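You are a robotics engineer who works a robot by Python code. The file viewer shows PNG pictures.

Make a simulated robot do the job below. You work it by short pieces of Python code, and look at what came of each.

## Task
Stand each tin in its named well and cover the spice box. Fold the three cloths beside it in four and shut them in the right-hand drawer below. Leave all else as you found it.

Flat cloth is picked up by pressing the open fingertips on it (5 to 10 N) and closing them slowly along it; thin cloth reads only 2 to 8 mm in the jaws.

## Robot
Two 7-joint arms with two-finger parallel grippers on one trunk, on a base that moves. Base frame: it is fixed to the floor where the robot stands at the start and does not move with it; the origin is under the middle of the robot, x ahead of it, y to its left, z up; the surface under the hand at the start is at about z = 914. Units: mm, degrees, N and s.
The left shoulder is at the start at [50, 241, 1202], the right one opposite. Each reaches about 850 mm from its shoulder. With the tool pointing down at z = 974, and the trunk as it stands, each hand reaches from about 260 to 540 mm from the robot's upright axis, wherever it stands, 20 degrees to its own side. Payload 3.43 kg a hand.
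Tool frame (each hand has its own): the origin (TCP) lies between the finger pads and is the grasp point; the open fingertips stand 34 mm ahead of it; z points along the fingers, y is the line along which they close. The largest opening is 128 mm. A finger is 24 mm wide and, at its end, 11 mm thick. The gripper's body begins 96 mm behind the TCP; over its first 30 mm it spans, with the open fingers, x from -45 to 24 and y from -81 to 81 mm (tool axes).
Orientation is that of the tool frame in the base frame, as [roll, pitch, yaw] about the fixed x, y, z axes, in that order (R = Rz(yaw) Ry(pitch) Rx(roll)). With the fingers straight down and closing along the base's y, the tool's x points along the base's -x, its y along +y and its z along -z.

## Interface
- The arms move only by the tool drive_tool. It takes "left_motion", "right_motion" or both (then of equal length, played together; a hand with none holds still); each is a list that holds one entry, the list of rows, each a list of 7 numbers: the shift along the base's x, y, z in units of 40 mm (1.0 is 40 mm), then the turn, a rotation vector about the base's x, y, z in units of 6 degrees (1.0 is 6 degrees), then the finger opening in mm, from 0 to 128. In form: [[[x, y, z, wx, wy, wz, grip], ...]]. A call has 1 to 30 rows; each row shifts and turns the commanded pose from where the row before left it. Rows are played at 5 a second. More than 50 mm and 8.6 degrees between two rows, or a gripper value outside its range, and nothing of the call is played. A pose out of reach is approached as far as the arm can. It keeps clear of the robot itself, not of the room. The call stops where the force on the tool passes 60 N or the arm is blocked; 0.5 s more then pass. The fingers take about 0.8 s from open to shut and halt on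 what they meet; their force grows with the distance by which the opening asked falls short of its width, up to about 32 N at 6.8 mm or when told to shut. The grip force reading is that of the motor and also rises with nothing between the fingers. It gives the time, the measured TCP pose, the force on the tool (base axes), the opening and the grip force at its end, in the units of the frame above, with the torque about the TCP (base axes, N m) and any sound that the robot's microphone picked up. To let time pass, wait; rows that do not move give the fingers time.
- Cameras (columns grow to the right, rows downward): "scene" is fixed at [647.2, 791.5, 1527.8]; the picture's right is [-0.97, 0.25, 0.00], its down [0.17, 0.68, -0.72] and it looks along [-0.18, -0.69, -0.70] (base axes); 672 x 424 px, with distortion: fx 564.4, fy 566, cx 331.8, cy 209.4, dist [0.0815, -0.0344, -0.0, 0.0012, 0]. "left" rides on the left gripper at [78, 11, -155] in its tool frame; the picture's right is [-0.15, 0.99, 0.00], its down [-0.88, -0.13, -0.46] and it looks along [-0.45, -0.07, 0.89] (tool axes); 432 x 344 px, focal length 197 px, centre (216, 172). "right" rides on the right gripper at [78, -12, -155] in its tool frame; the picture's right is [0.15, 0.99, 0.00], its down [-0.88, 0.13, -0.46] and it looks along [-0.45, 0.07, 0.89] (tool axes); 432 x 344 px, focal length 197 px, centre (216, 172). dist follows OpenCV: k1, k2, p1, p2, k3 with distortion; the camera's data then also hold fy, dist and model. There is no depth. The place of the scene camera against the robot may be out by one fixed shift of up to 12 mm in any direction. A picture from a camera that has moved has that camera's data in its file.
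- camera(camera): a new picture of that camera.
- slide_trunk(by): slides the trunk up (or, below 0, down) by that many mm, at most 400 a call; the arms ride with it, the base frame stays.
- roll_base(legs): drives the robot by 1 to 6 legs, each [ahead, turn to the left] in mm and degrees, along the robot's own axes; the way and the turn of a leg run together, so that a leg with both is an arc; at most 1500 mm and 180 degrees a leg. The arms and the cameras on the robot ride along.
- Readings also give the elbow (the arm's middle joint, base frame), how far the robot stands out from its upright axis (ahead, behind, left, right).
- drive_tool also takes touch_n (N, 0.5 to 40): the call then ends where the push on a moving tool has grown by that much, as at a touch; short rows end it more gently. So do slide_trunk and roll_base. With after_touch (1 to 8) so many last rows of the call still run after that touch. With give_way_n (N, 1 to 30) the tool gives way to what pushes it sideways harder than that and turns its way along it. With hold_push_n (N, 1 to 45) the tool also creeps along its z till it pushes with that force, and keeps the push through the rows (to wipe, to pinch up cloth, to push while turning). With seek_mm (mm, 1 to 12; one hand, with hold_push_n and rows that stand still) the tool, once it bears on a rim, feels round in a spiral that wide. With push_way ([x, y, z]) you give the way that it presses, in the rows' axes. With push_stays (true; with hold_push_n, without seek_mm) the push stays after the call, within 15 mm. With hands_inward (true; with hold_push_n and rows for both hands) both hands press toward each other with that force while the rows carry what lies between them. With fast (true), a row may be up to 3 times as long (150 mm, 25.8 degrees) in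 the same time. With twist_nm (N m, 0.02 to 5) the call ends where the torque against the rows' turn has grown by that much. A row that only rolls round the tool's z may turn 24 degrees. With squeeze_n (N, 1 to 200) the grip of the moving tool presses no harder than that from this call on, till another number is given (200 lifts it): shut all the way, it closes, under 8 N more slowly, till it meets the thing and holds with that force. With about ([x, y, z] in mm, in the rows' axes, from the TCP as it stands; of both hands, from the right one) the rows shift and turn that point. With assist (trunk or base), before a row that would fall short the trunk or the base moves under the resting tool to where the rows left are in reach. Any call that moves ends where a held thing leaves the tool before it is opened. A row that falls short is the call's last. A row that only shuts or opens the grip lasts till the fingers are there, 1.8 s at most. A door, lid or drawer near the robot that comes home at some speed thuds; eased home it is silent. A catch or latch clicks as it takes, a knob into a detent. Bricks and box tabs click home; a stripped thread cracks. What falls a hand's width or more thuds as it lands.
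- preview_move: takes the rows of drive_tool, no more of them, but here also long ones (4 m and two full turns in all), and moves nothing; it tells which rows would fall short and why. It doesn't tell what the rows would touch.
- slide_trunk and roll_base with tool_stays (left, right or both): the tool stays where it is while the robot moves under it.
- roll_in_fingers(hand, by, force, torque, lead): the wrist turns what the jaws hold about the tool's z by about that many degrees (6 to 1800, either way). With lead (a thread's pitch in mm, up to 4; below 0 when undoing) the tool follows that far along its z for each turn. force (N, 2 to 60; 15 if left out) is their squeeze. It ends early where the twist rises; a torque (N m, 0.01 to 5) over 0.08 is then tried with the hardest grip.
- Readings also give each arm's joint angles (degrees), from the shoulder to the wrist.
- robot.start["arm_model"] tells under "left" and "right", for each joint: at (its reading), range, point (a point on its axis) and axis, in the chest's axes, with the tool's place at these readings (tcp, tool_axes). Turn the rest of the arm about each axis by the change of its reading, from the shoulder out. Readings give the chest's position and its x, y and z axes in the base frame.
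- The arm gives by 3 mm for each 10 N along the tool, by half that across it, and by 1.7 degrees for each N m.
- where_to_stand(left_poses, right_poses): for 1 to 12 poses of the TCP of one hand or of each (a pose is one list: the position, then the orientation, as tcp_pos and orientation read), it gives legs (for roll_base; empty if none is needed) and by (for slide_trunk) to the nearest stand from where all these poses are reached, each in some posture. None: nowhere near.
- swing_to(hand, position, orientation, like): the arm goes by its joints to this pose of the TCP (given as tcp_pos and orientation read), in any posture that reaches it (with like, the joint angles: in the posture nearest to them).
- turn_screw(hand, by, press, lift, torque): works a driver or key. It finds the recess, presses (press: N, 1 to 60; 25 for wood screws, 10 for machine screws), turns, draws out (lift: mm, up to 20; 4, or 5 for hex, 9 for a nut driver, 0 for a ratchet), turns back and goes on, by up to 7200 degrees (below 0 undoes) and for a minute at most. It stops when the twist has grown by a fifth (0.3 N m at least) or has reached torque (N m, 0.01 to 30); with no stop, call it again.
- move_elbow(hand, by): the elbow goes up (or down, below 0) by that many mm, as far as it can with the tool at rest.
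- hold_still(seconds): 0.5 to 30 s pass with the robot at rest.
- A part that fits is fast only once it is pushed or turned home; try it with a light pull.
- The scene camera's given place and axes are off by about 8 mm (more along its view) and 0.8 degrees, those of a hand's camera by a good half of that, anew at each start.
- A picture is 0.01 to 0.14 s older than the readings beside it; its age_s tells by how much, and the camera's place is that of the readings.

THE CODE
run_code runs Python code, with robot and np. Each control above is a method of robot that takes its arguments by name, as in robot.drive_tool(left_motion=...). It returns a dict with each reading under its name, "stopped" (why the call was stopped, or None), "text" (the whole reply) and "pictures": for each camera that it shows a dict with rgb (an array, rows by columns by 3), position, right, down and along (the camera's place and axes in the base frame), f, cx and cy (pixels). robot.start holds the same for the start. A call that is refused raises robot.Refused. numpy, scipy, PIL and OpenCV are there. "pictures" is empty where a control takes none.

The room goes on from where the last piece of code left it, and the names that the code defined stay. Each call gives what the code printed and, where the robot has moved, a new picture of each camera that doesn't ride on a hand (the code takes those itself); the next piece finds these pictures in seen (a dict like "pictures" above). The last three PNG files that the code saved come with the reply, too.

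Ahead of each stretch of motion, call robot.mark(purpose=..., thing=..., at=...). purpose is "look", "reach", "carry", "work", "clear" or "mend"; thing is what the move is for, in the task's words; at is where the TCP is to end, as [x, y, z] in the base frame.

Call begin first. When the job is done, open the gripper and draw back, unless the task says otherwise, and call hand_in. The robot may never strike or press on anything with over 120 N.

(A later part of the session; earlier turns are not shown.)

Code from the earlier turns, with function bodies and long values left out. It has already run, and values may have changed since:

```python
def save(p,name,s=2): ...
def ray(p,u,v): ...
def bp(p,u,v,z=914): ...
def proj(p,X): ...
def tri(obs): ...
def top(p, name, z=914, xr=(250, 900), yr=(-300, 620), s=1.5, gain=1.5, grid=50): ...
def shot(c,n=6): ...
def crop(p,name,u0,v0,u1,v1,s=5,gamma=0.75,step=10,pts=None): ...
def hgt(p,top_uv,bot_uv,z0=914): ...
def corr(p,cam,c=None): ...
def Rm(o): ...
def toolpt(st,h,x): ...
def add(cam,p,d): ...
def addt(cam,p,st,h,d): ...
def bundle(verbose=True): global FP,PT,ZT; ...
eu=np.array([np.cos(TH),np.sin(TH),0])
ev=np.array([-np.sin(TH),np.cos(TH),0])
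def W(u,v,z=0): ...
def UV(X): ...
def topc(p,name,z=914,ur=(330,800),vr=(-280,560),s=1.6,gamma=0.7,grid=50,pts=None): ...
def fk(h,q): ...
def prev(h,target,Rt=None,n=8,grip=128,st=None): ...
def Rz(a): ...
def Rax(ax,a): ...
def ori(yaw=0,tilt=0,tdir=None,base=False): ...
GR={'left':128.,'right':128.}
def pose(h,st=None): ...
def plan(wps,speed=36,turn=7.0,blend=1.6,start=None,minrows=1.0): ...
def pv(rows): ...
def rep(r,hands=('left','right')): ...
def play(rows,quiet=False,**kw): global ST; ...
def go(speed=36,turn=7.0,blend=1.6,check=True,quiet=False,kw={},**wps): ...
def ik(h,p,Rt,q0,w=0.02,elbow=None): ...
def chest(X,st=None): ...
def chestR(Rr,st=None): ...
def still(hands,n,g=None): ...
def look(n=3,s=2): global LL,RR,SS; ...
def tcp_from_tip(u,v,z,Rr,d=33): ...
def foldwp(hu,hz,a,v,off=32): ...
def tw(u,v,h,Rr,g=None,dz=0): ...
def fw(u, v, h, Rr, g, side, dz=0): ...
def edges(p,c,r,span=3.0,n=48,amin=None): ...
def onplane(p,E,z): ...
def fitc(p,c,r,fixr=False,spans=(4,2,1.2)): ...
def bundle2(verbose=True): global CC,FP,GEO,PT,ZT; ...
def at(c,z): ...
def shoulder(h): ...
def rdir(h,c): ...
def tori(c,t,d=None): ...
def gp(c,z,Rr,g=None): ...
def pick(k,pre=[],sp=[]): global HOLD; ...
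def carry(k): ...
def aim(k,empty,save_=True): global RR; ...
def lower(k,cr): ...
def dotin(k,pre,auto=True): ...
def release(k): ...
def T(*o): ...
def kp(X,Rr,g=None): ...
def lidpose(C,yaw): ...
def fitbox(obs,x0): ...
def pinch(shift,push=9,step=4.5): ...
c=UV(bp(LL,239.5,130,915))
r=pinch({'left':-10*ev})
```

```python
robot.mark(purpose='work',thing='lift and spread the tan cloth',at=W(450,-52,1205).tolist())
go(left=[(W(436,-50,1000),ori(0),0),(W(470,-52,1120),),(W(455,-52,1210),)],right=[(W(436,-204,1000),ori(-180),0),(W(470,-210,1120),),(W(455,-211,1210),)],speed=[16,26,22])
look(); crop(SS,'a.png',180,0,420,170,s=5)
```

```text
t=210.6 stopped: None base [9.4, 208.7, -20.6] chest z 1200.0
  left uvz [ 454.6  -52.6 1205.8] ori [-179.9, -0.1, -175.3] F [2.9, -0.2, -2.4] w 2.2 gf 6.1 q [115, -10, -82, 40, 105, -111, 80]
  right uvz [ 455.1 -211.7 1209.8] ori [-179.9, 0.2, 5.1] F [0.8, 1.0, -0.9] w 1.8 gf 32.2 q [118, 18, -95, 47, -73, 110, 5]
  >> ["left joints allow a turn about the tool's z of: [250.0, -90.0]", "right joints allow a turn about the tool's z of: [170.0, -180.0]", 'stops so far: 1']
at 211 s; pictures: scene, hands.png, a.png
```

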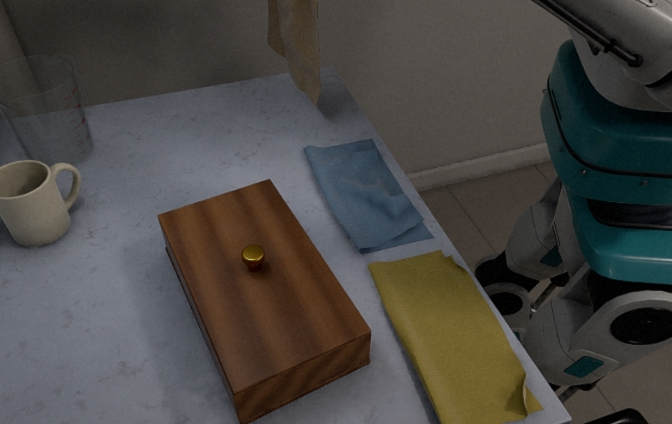

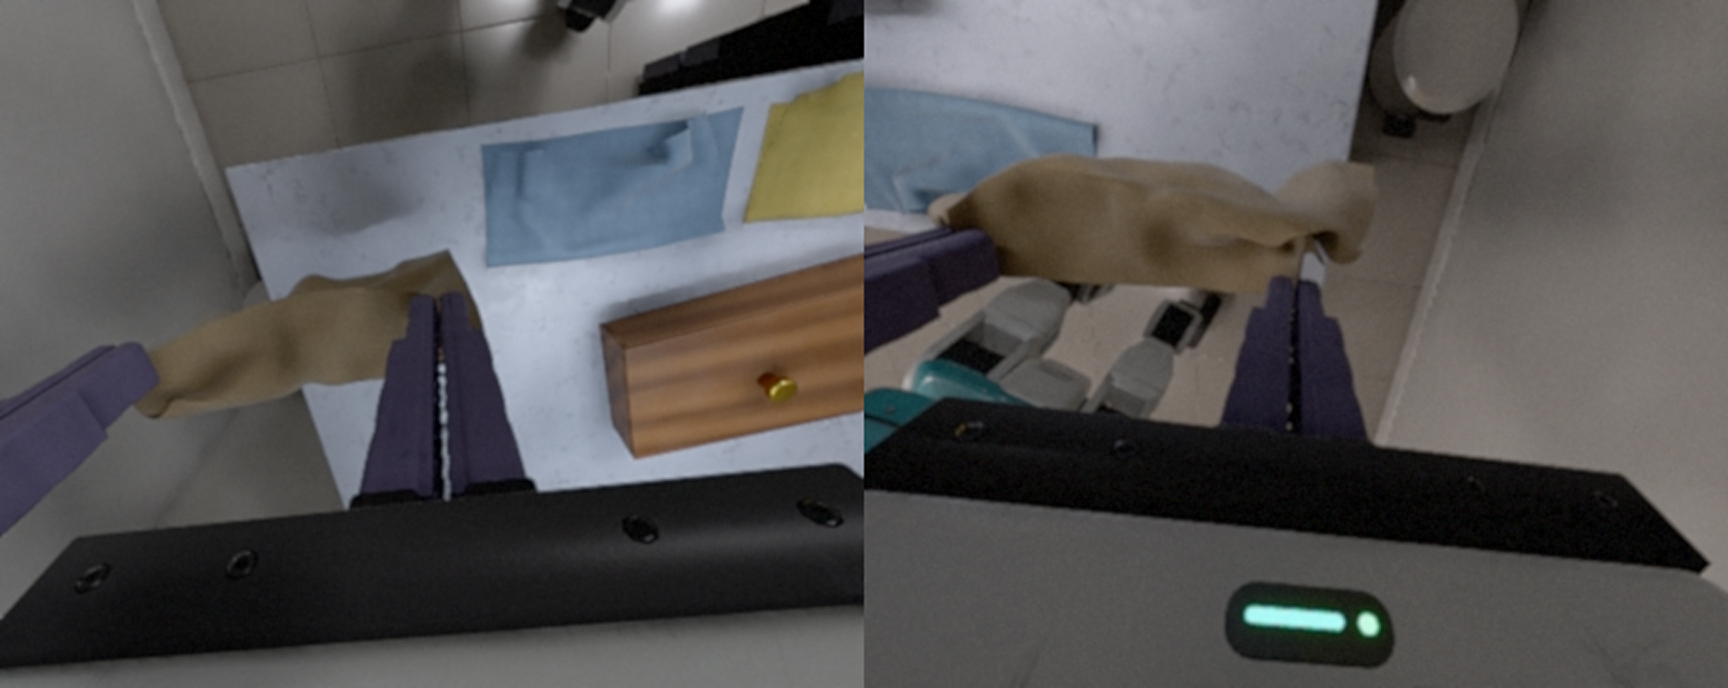

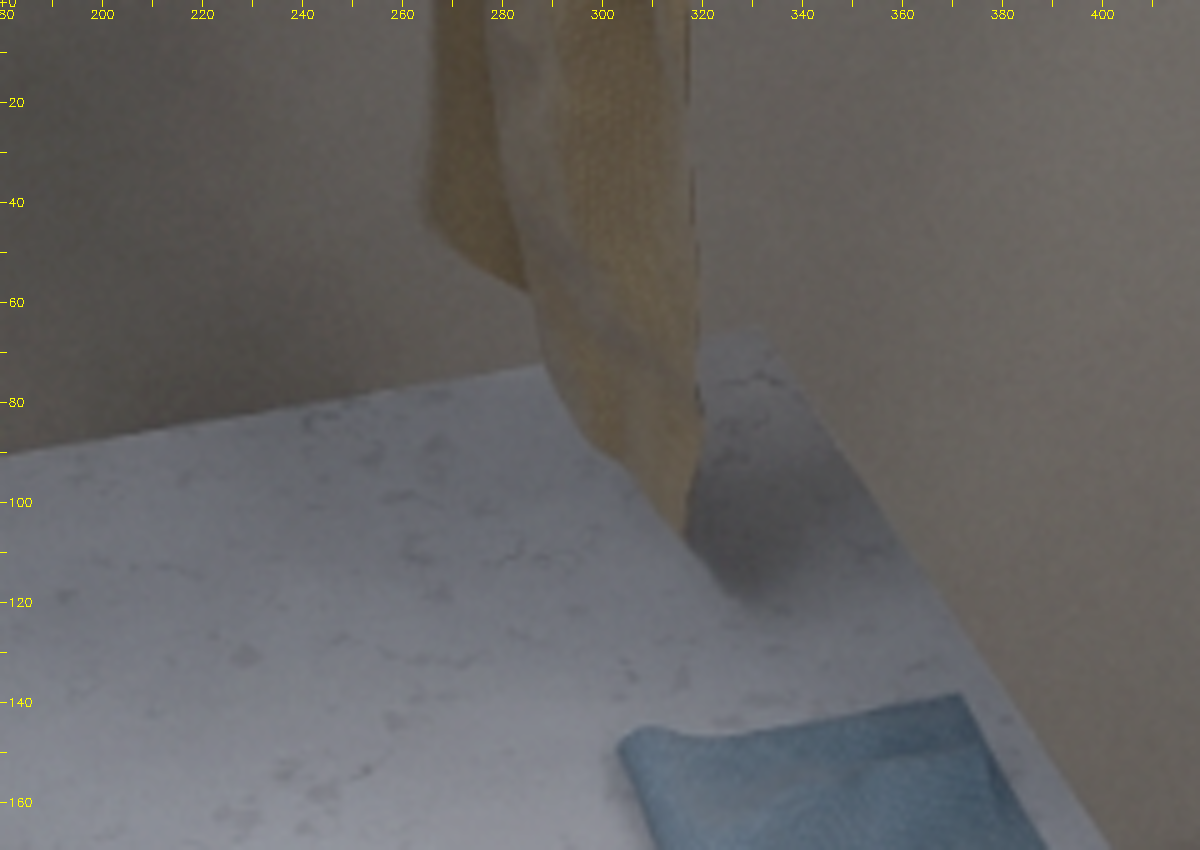

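```python
print('bottom left',T((SS,316.5,107.5),(LL,224,125)),'bottom right',T((SS,264,44),(RR,254,83)))
robot.mark(purpose='work',thing='lay the tan cloth down folded in half',at=W(400,-50,955).tolist())
vl,vr_=-50,-213
seq=[(335,256,0),(328,205,0),(420,152,4),(490,120,9),(545,100,14)]
go(left=[tw(u,vl,h,ori(0,t,0),0) for u,h,t in seq],right=[tw(u,vr_,h,ori(-180,t,0),0) for u,h,t in seq],speed=[24,18,20,18,14])
look(); crop(SS,'a.png',200,0,420,170,s=5); topc(LL,'b.png',z=916,ur=(350,620),vr=(-290,30),s=3.5,grid=25,gamma=0.8)
```

```text
bottom left (array([474.3, -43.8, 968. ]), [0.6, 0.6]) bottom right (array([ 510.9, -276.2,  972.8]), [5.5, 5.5])
t=216.6 stopped: None base [9.4, 208.7, -20.6] chest z 1199.4
  left uvz [ 537.7  -50.  1045.1] ori [-179.8, 14.2, -174.8] F [2.9, 0.5, 1.3] w 2.2 gf 6.2 q [105, -2, -100, 59, 94, -87, 86]
  right uvz [ 537.4 -212.3 1045.8] ori [179.9, -14.0, 4.8] F [-1.5, 2.0, 0.6] w 2.0 gf 32.1 q [105, 23, -104, 60, -77, 76, 11]
  >> ["left joints allow a turn about the tool's z of: [250.0, -90.0]", "right joints allow a turn about the tool's z of: [160.0, -180.0]", 'stops so far: 1']
at 217 s; pictures: scene, hands.png, a.png, b.png
```

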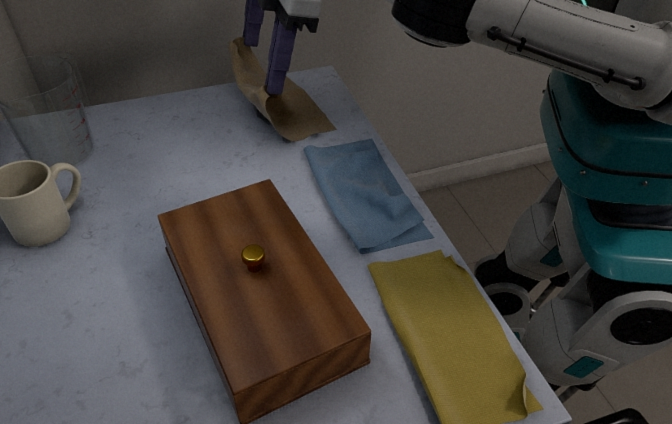

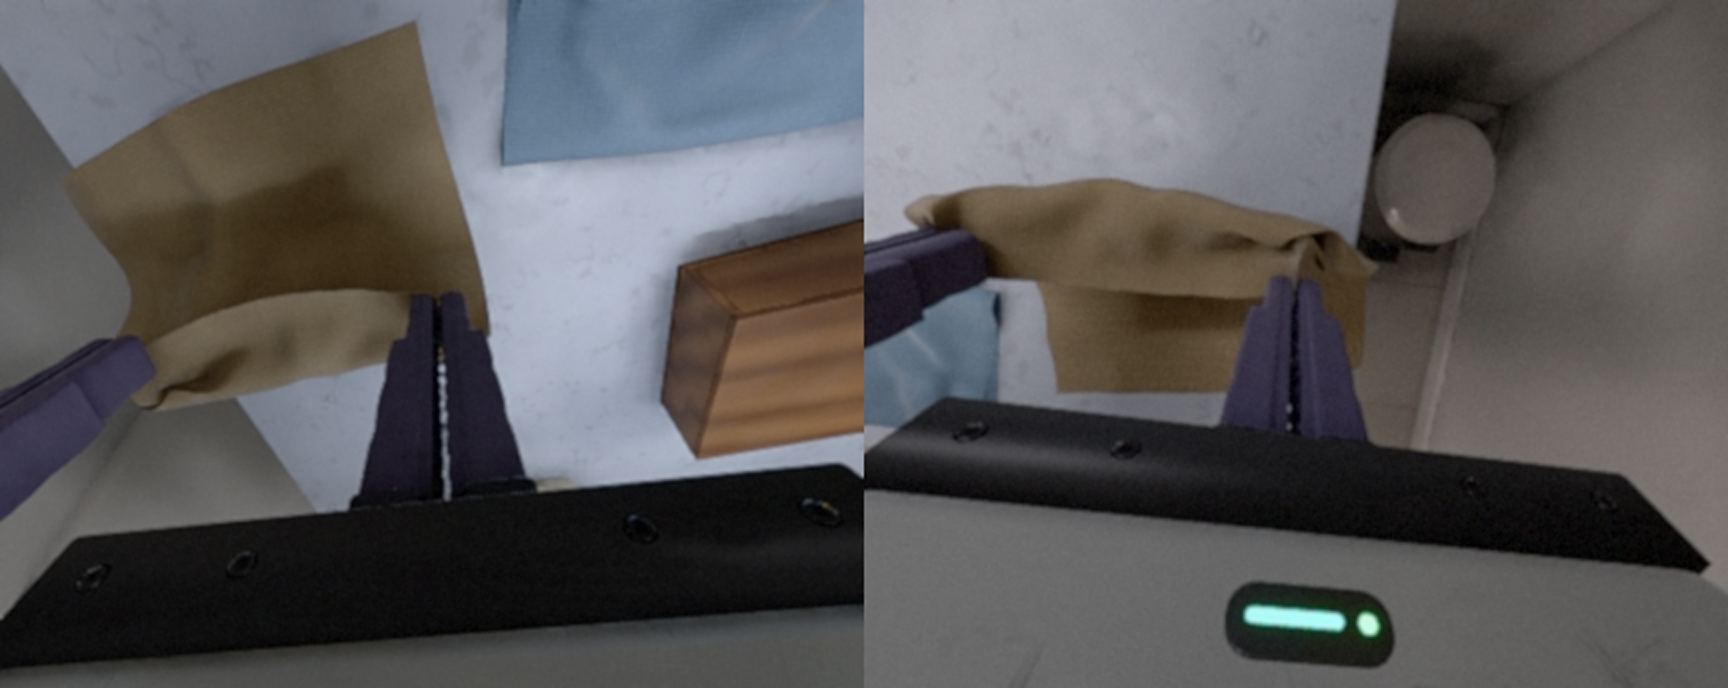

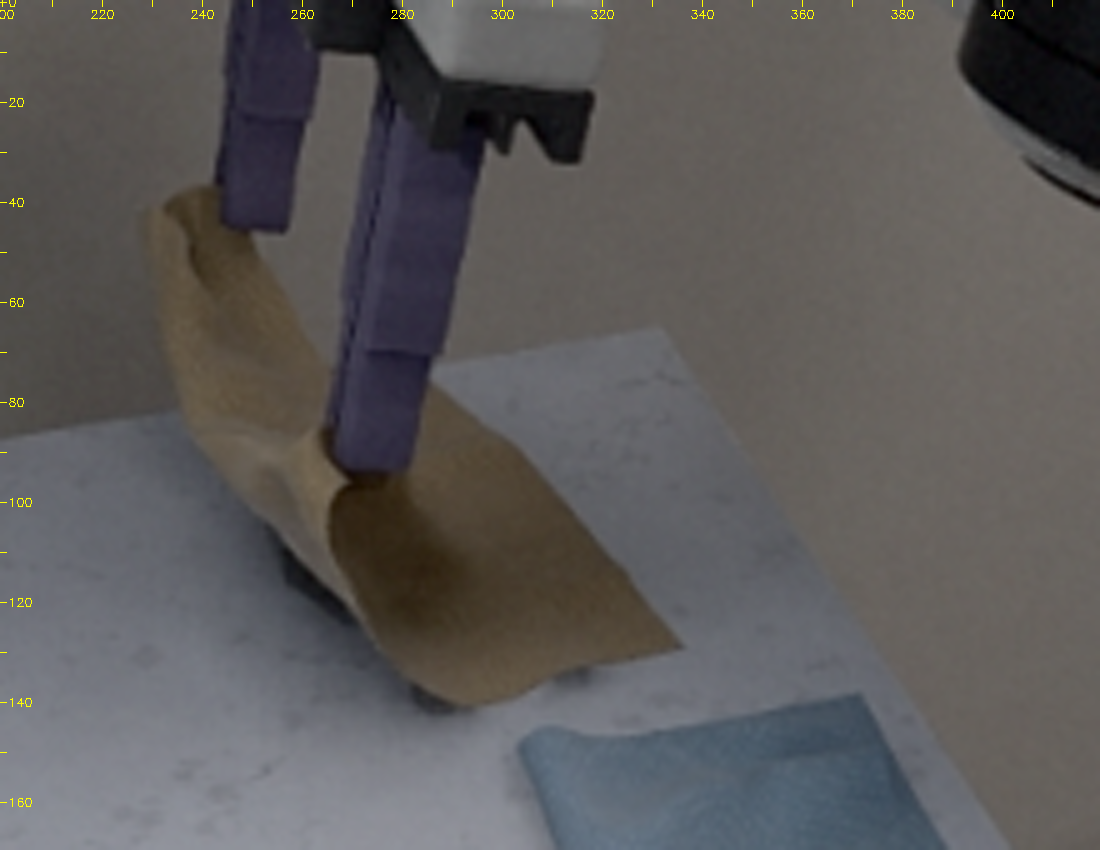

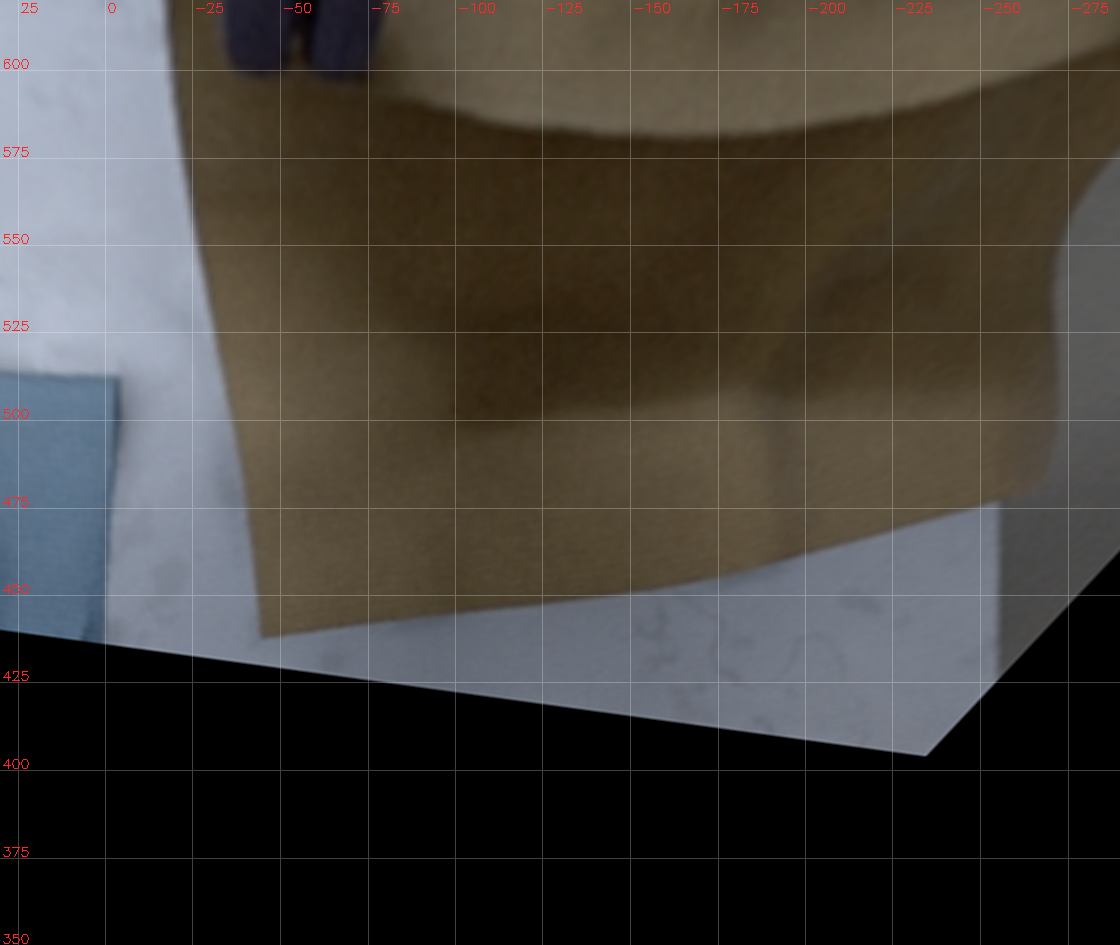

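```python
a=np.radians(10); e1=np.array([np.cos(a),np.sin(a)]); e2=np.array([-np.sin(a),np.cos(a)]); C0=np.array([438,-44.])
def tl_(s,t): return C0+s*e1-t*e2
seq=[(116,78,16),(75,62,10),(35,34,4),(12,12,0)]
go(left=[tw(*tl_(s,42),h,ori(10,t),0) for s,h,t in seq],right=[tw(*tl_(s-4,208),h,ori(-170,t,10),0) for s,h,t in seq],speed=[14,16,16,12],turn=6)
look(); crop(SS,'a.png',200,0,420,170,s=5); topc(LL,'b.png',z=916,ur=(380,650),vr=(-310,10),s=3.5,grid=25,gamma=0.8); topc(RR,'c.png',z=916,ur=(380,650),vr=(-310,10),s=3.5,grid=25,gamma=0.8)
```

```text
t=219.8 stopped: None base [9.4, 208.7, -20.6] chest z 1199.7
  left uvz [456.9 -83.2 959.4] ori [179.9, -0.3, -165.1] F [3.8, 0.9, 1.4] w 2.2 gf 6.2 q [94, -8, -99, 54, 99, -85, 97]
  right uvz [ 482.2 -247.8  959. ] ori [-179.8, 0.0, 14.7] F [0.5, -0.2, 0.7] w 2.0 gf 32.1 q [97, 24, -107, 56, -77, 82, -5]
  >> ["left joints allow a turn about the tool's z of: [270.0, -70.0]", "right joints allow a turn about the tool's z of: [180.0, -160.0]", 'stops so far: 1']
at 220 s; pictures: scene, a.png, b.png, c.png
```

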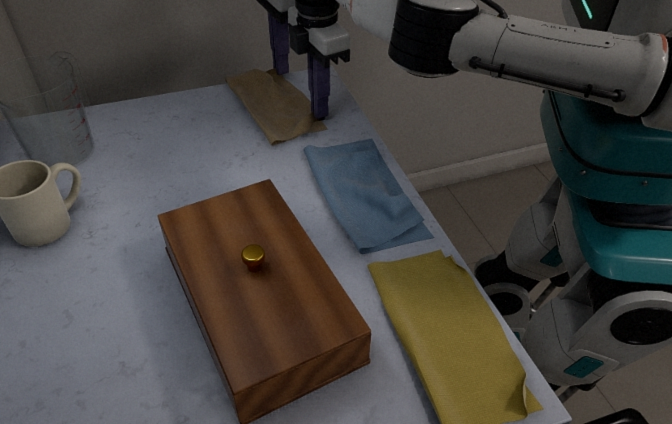

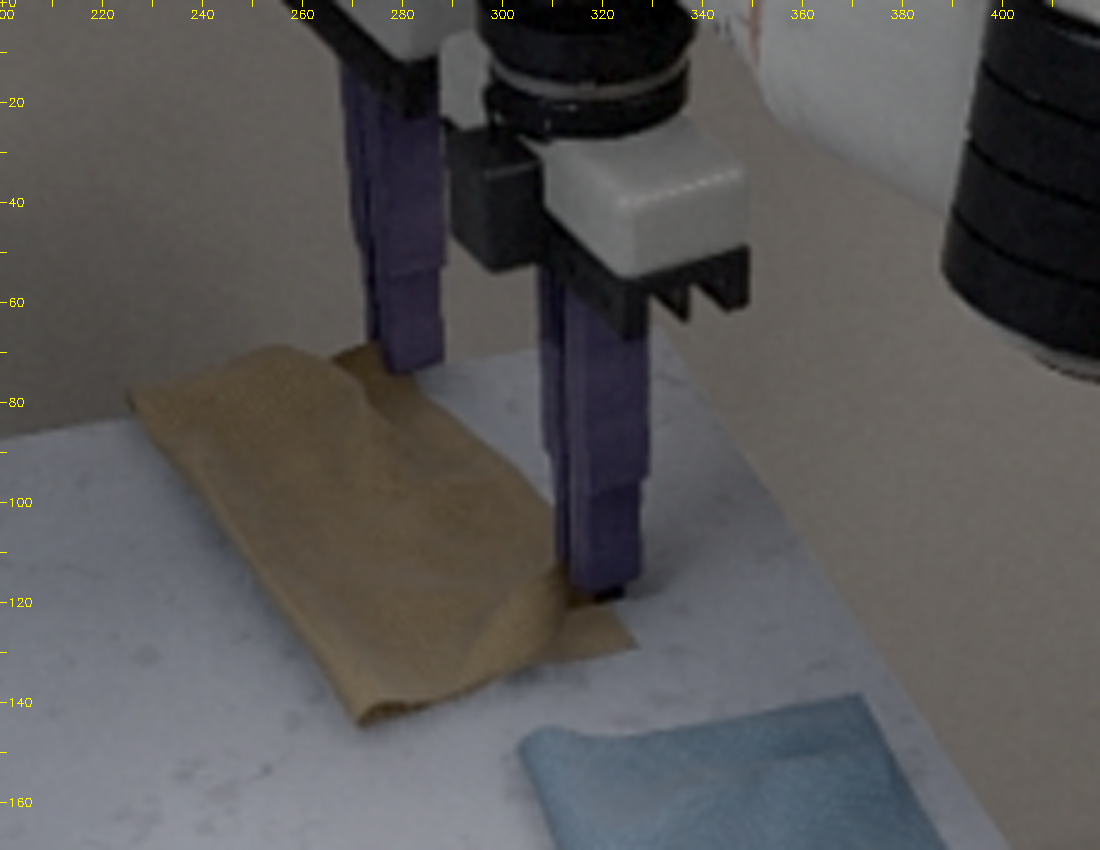

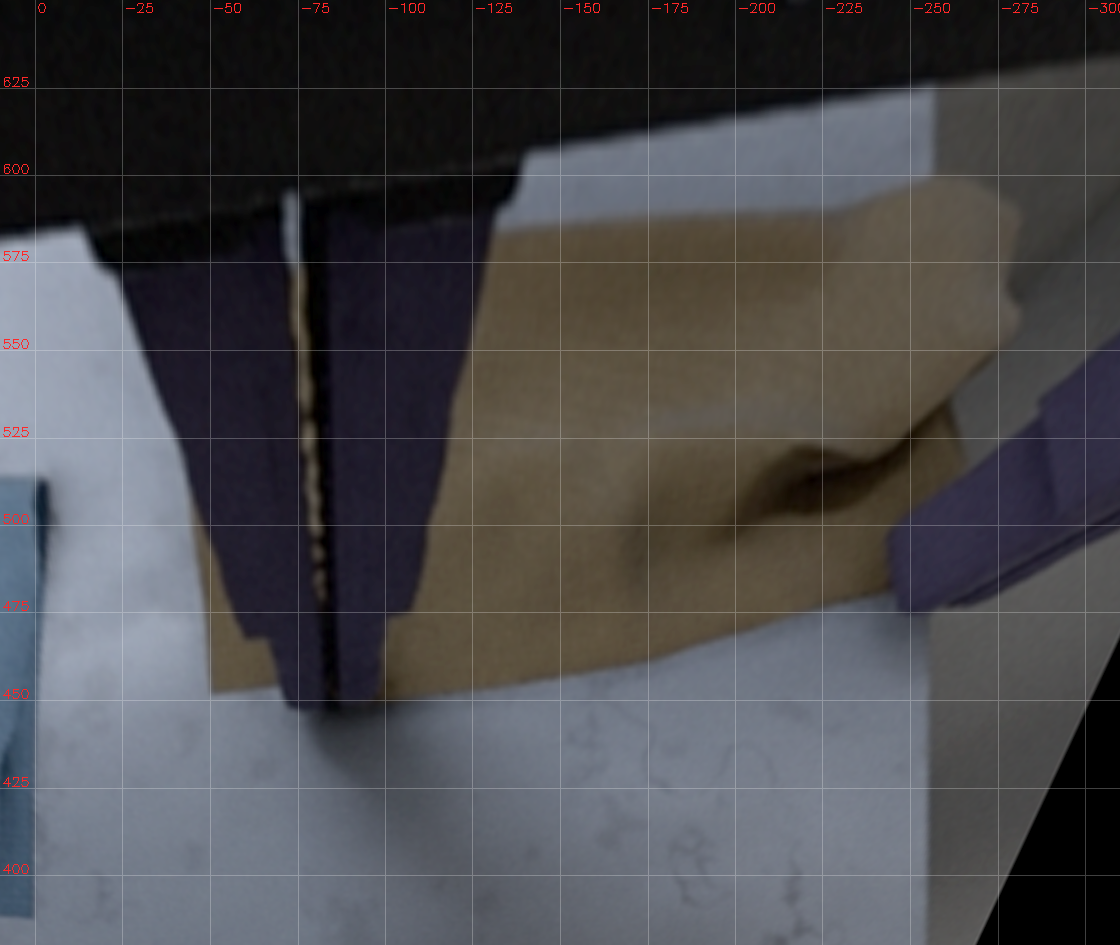

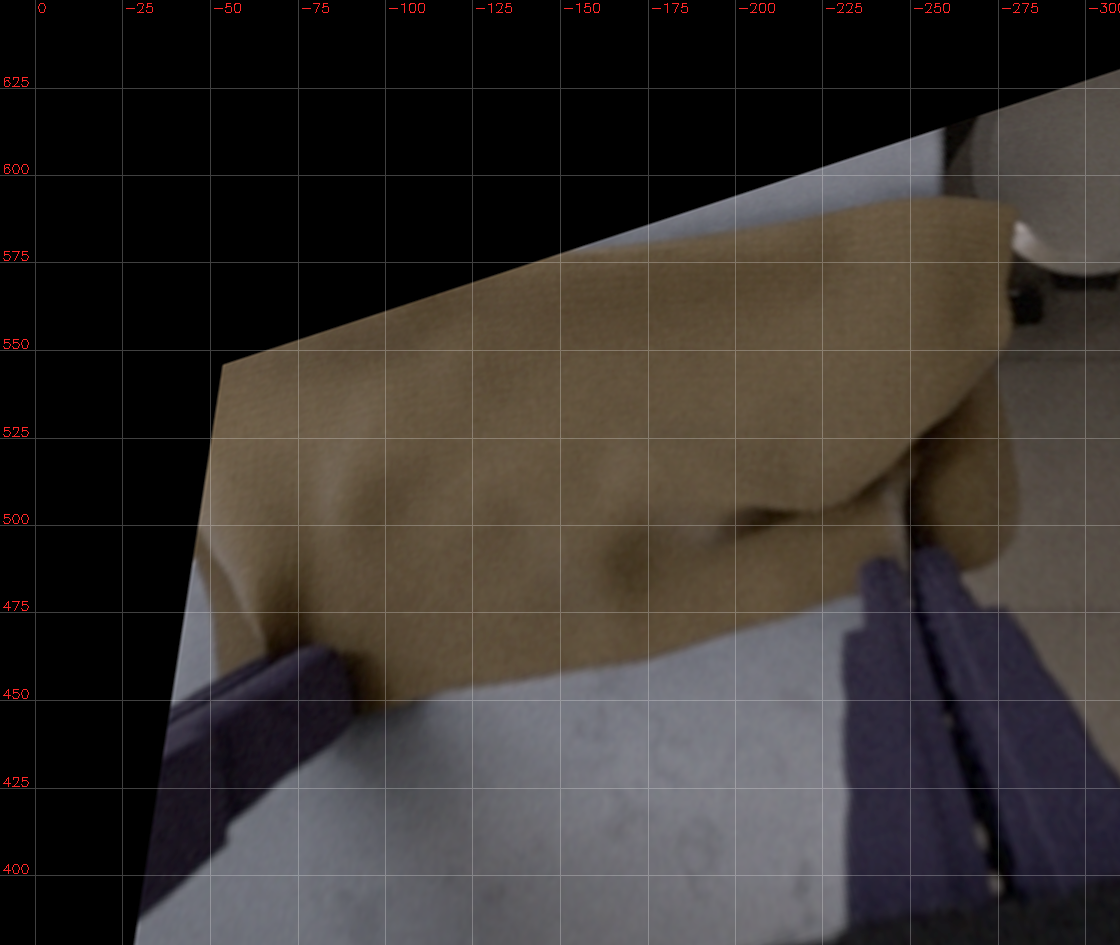

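```python
robot.mark(purpose='clear',thing='tan cloth',at=W(430,60,1060).tolist())
pl,Rl=pose('left'); pr,Rr_=pose('right'); E1=W(*e1,0); E2=W(*e2,0)
go(left=[(pl+2*E1-[0,0,4],None,0),(pl+2*E1+16*E2-[0,0,3],None,34),(pl+24*E2+[0,0,35],None,40),(W(420,90,1070),ori(0),50)],
   right=[(pr-9*E1-[0,0,4],None,0),(pr-9*E1-16*E2-[0,0,3],None,34),(pr-9*E1-22*E2+[0,0,35],None,40),(W(500,-166,1040),ori(-171),50)],speed=[5,4,20,34])
look(6); crop(SS,'a.png',200,0,420,170,s=5); topc(LL,'b.png',z=916,ur=(380,650),vr=(-310,10),s=3.5,grid=25,gamma=0.8); topc(RR,'c.png',z=916,ur=(380,650),vr=(-310,10),s=3.5,grid=25,gamma=0.8)
```

```text
t=223.4 stopped: None base [9.4, 208.7, -20.6] chest z 1199.2
  left uvz [ 419.3   90.  1068.9] ori [179.9, 0.1, -175.0] F [2.5, -0.1, 0.0] w 50.5 gf 0.0 q [108, 25, -91, 103, 107, -93, 104]
  right uvz [ 499.3 -166.2 1039.9] ori [179.9, -0.1, 14.1] F [-0.1, 0.1, -0.3] w 51.0 gf 0.0 q [105, 16, -105, 58, -72, 89, 5]
  >> ["left joints allow a turn about the tool's z of: [280.0, -70.0]", "right joints allow a turn about the tool's z of: [170.0, -170.0]", 'stops so far: 1']
at 223 s; pictures: scene, a.png, b.png, c.png
```

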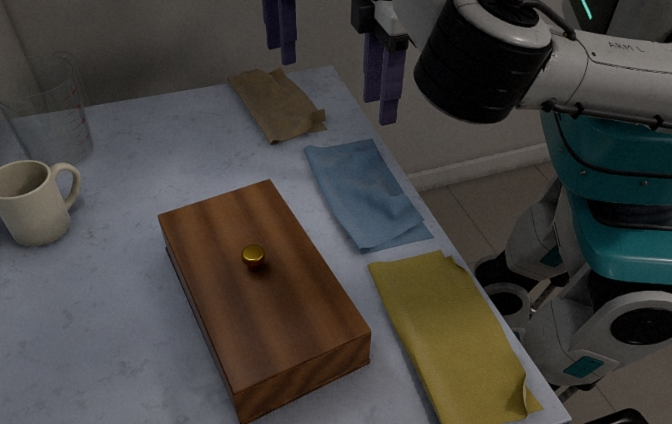

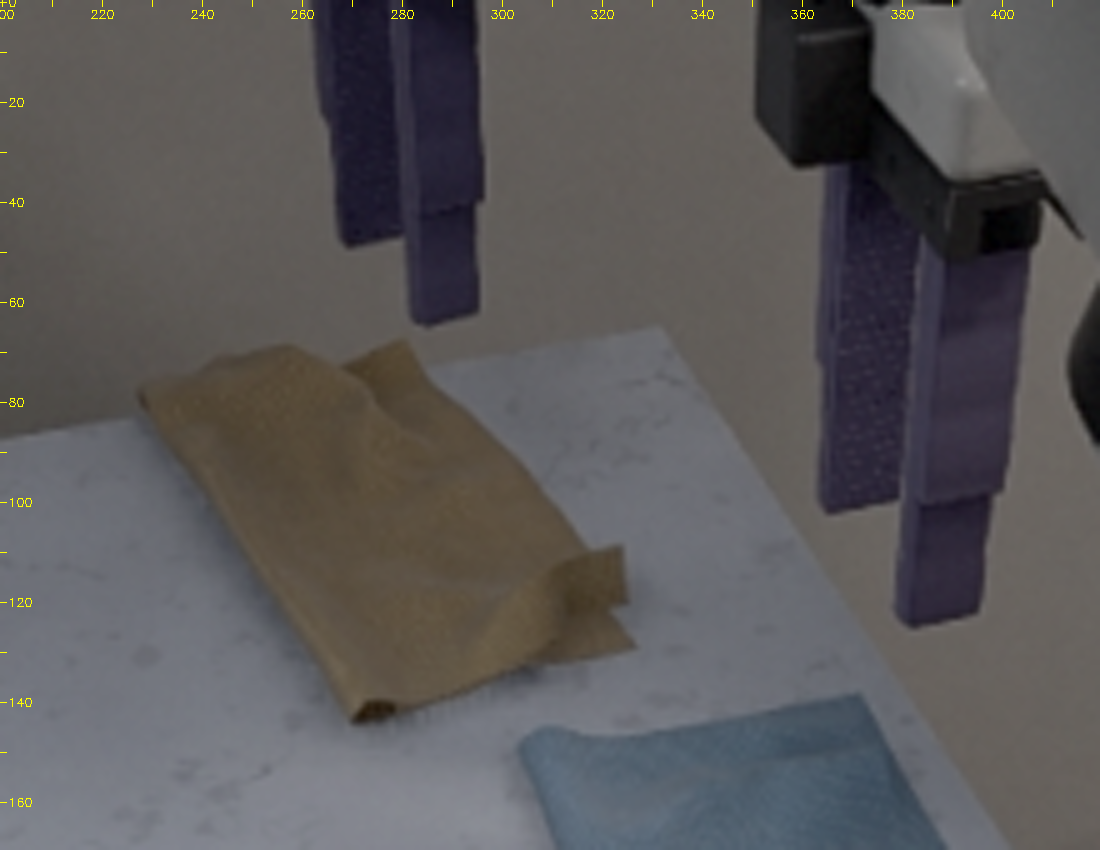

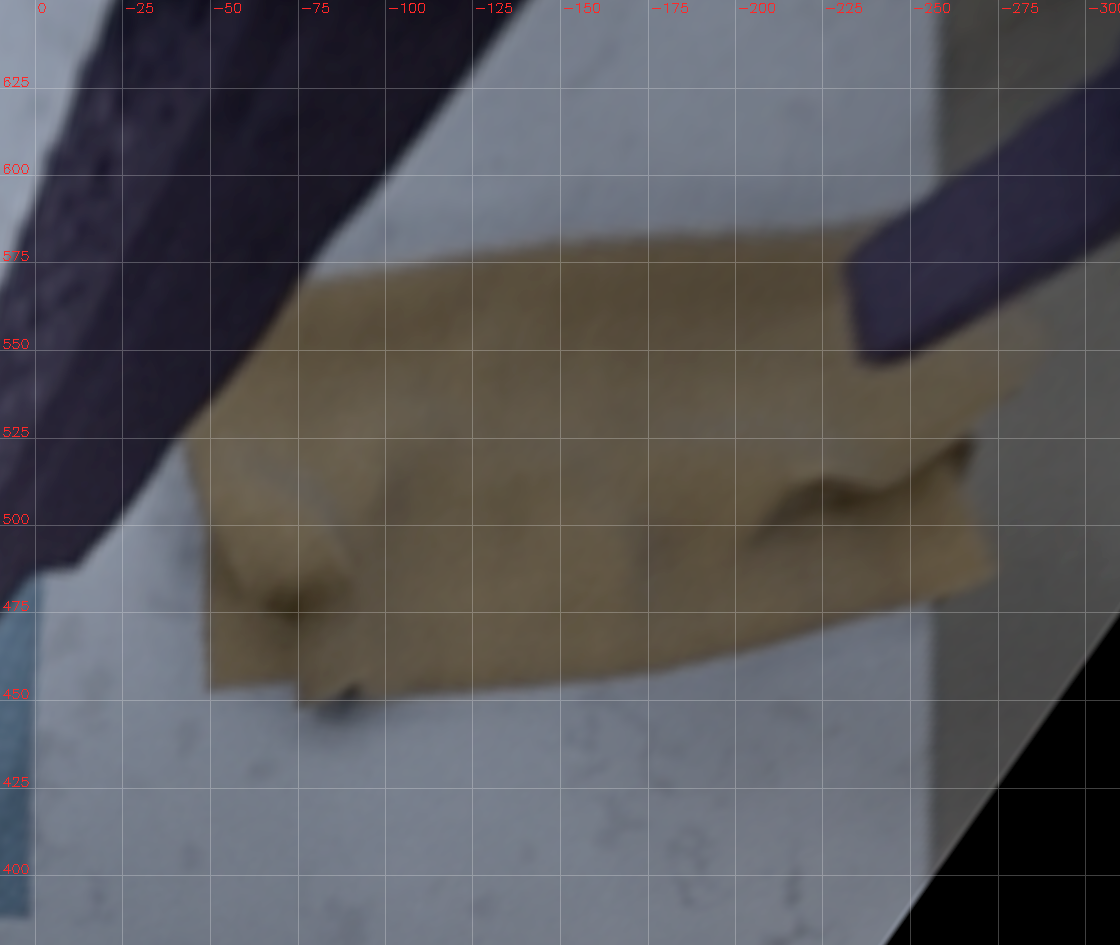

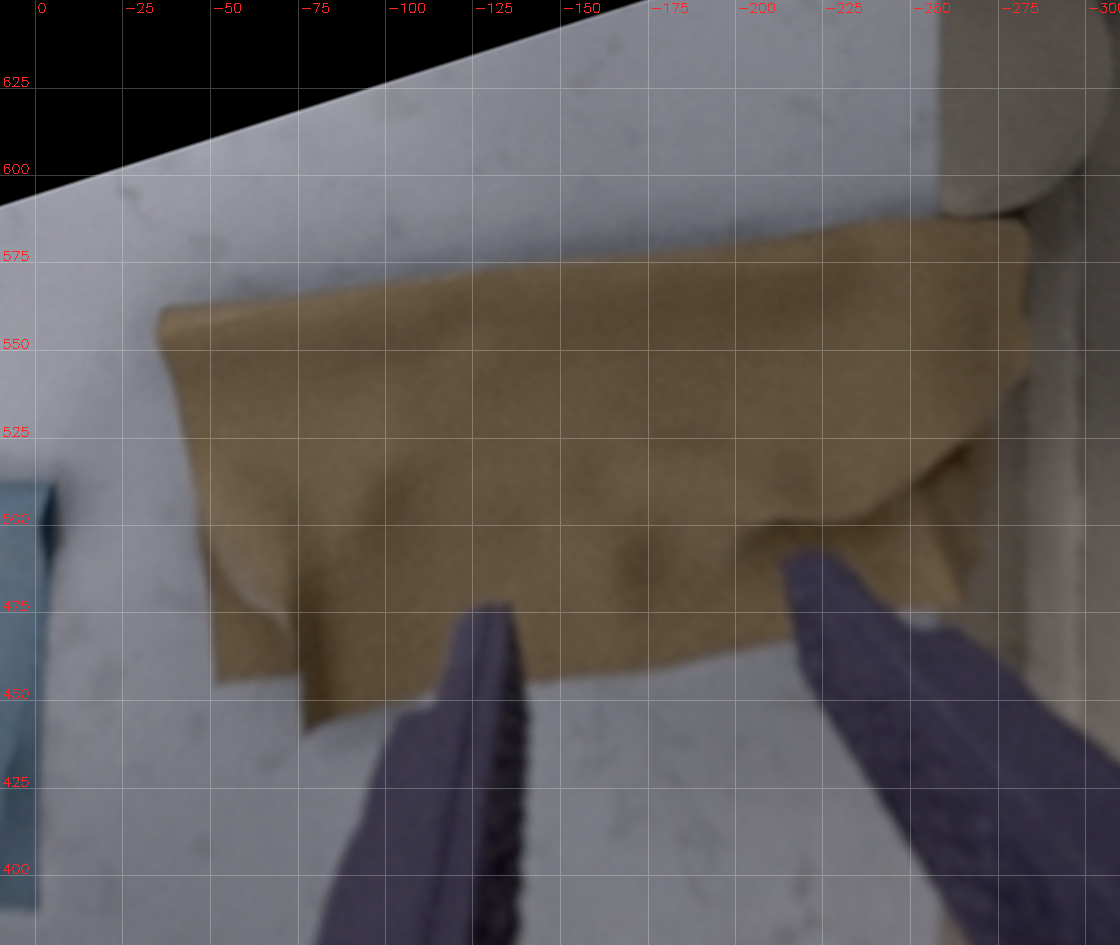

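```python
robot.mark(purpose='reach',thing='middle of the tan cloth',at=W(517,-165,950).tolist())
go(right=[(W(517,-165,990),ori(-173.5),52),(W(517,-165,957),)],speed=[26,16],quiet=True)
r=play(still(['right'],4),hold_push_n=9)
robot.mark(purpose='work',thing='fold the tan cloth a second time',at=W(517,-165,1100).tolist())
r=pinch({'right':0.5*eu})
look(); crop(SS,'a.png',200,0,420,170,s=5)
```

```text
t=226.7 stopped: None base [9.4, 208.7, -20.6] chest z 1199.3
  right uvz [ 517.2 -164.9  949.5] ori [-180.0, 0.0, 11.8] F [0.0, 1.0, 9.1] w 50.8 gf 0.0 q [96, 13, -107, 52, -76, 81, 5]
  >> ["right joints allow a turn about the tool's z of: [170.0, -170.0]", 'stops so far: 1']
t=229.4 stopped: None base [9.4, 208.7, -20.6] chest z 1199.2
  right uvz [ 518.  -164.1  949.5] ori [-179.9, -0.2, 11.5] F [0.1, 0.9, 9.5] w 8.8 gf 32.1 q [96, 13, -107, 52, -76, 81, 6]
  >> ["right joints allow a turn about the tool's z of: [170.0, -170.0]", 'stops so far: 1']
at 229 s; pictures: scene, hands.png, a.png
```

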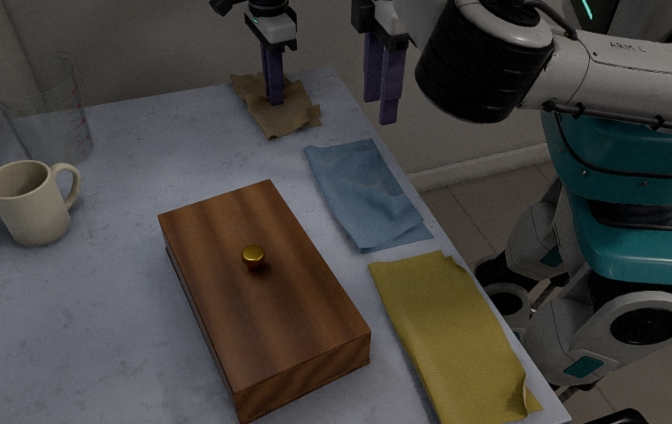

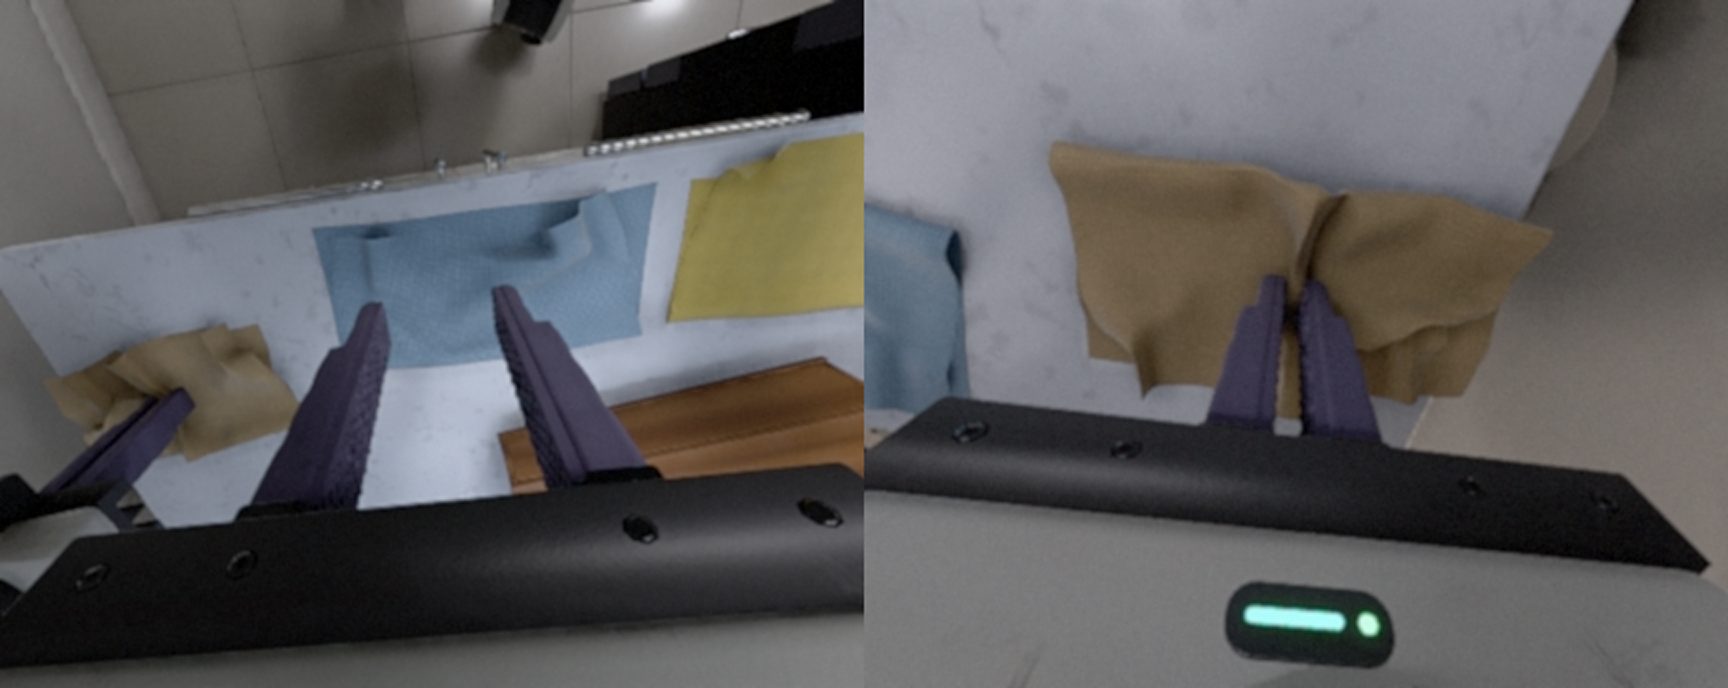

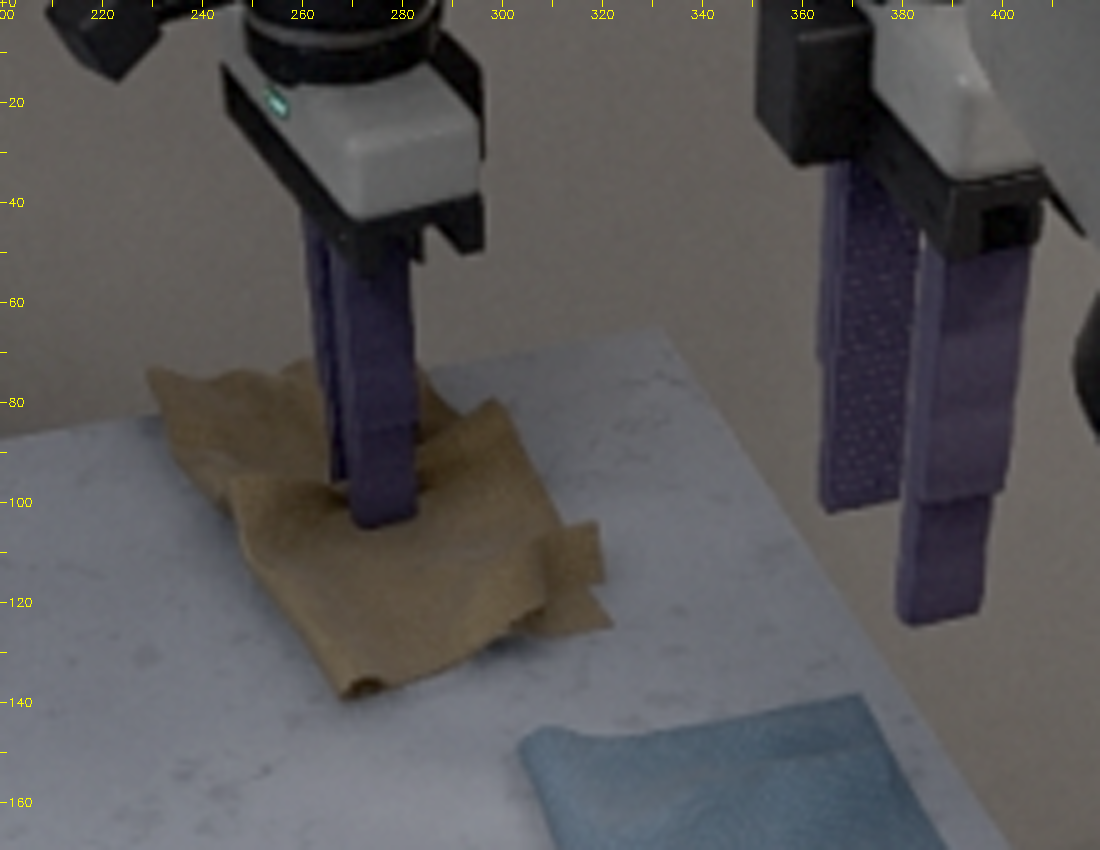

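```python
go(right=[(W(517,-164,1030),ori(-173.5),0),(W(500,-150,1090),)],speed=[14,16])
look(6); crop(SS,'a.png',200,0,420,170,s=5); crop(LL,'b.png',0,120,200,300,s=5)
```

```text
t=232.3 stopped: None base [9.4, 208.7, -20.6] chest z 1199.2
  right uvz [ 499.5 -150.8 1086. ] ori [-179.9, 0.0, 11.6] F [0.8, -0.2, -0.9] w 8.5 gf 32.1 q [109, 14, -102, 56, -71, 94, 8]
  >> ["right joints allow a turn about the tool's z of: [170.0, -180.0]", 'stops so far: 1']
at 233 s; pictures: scene, hands.png, a.png, b.png
```

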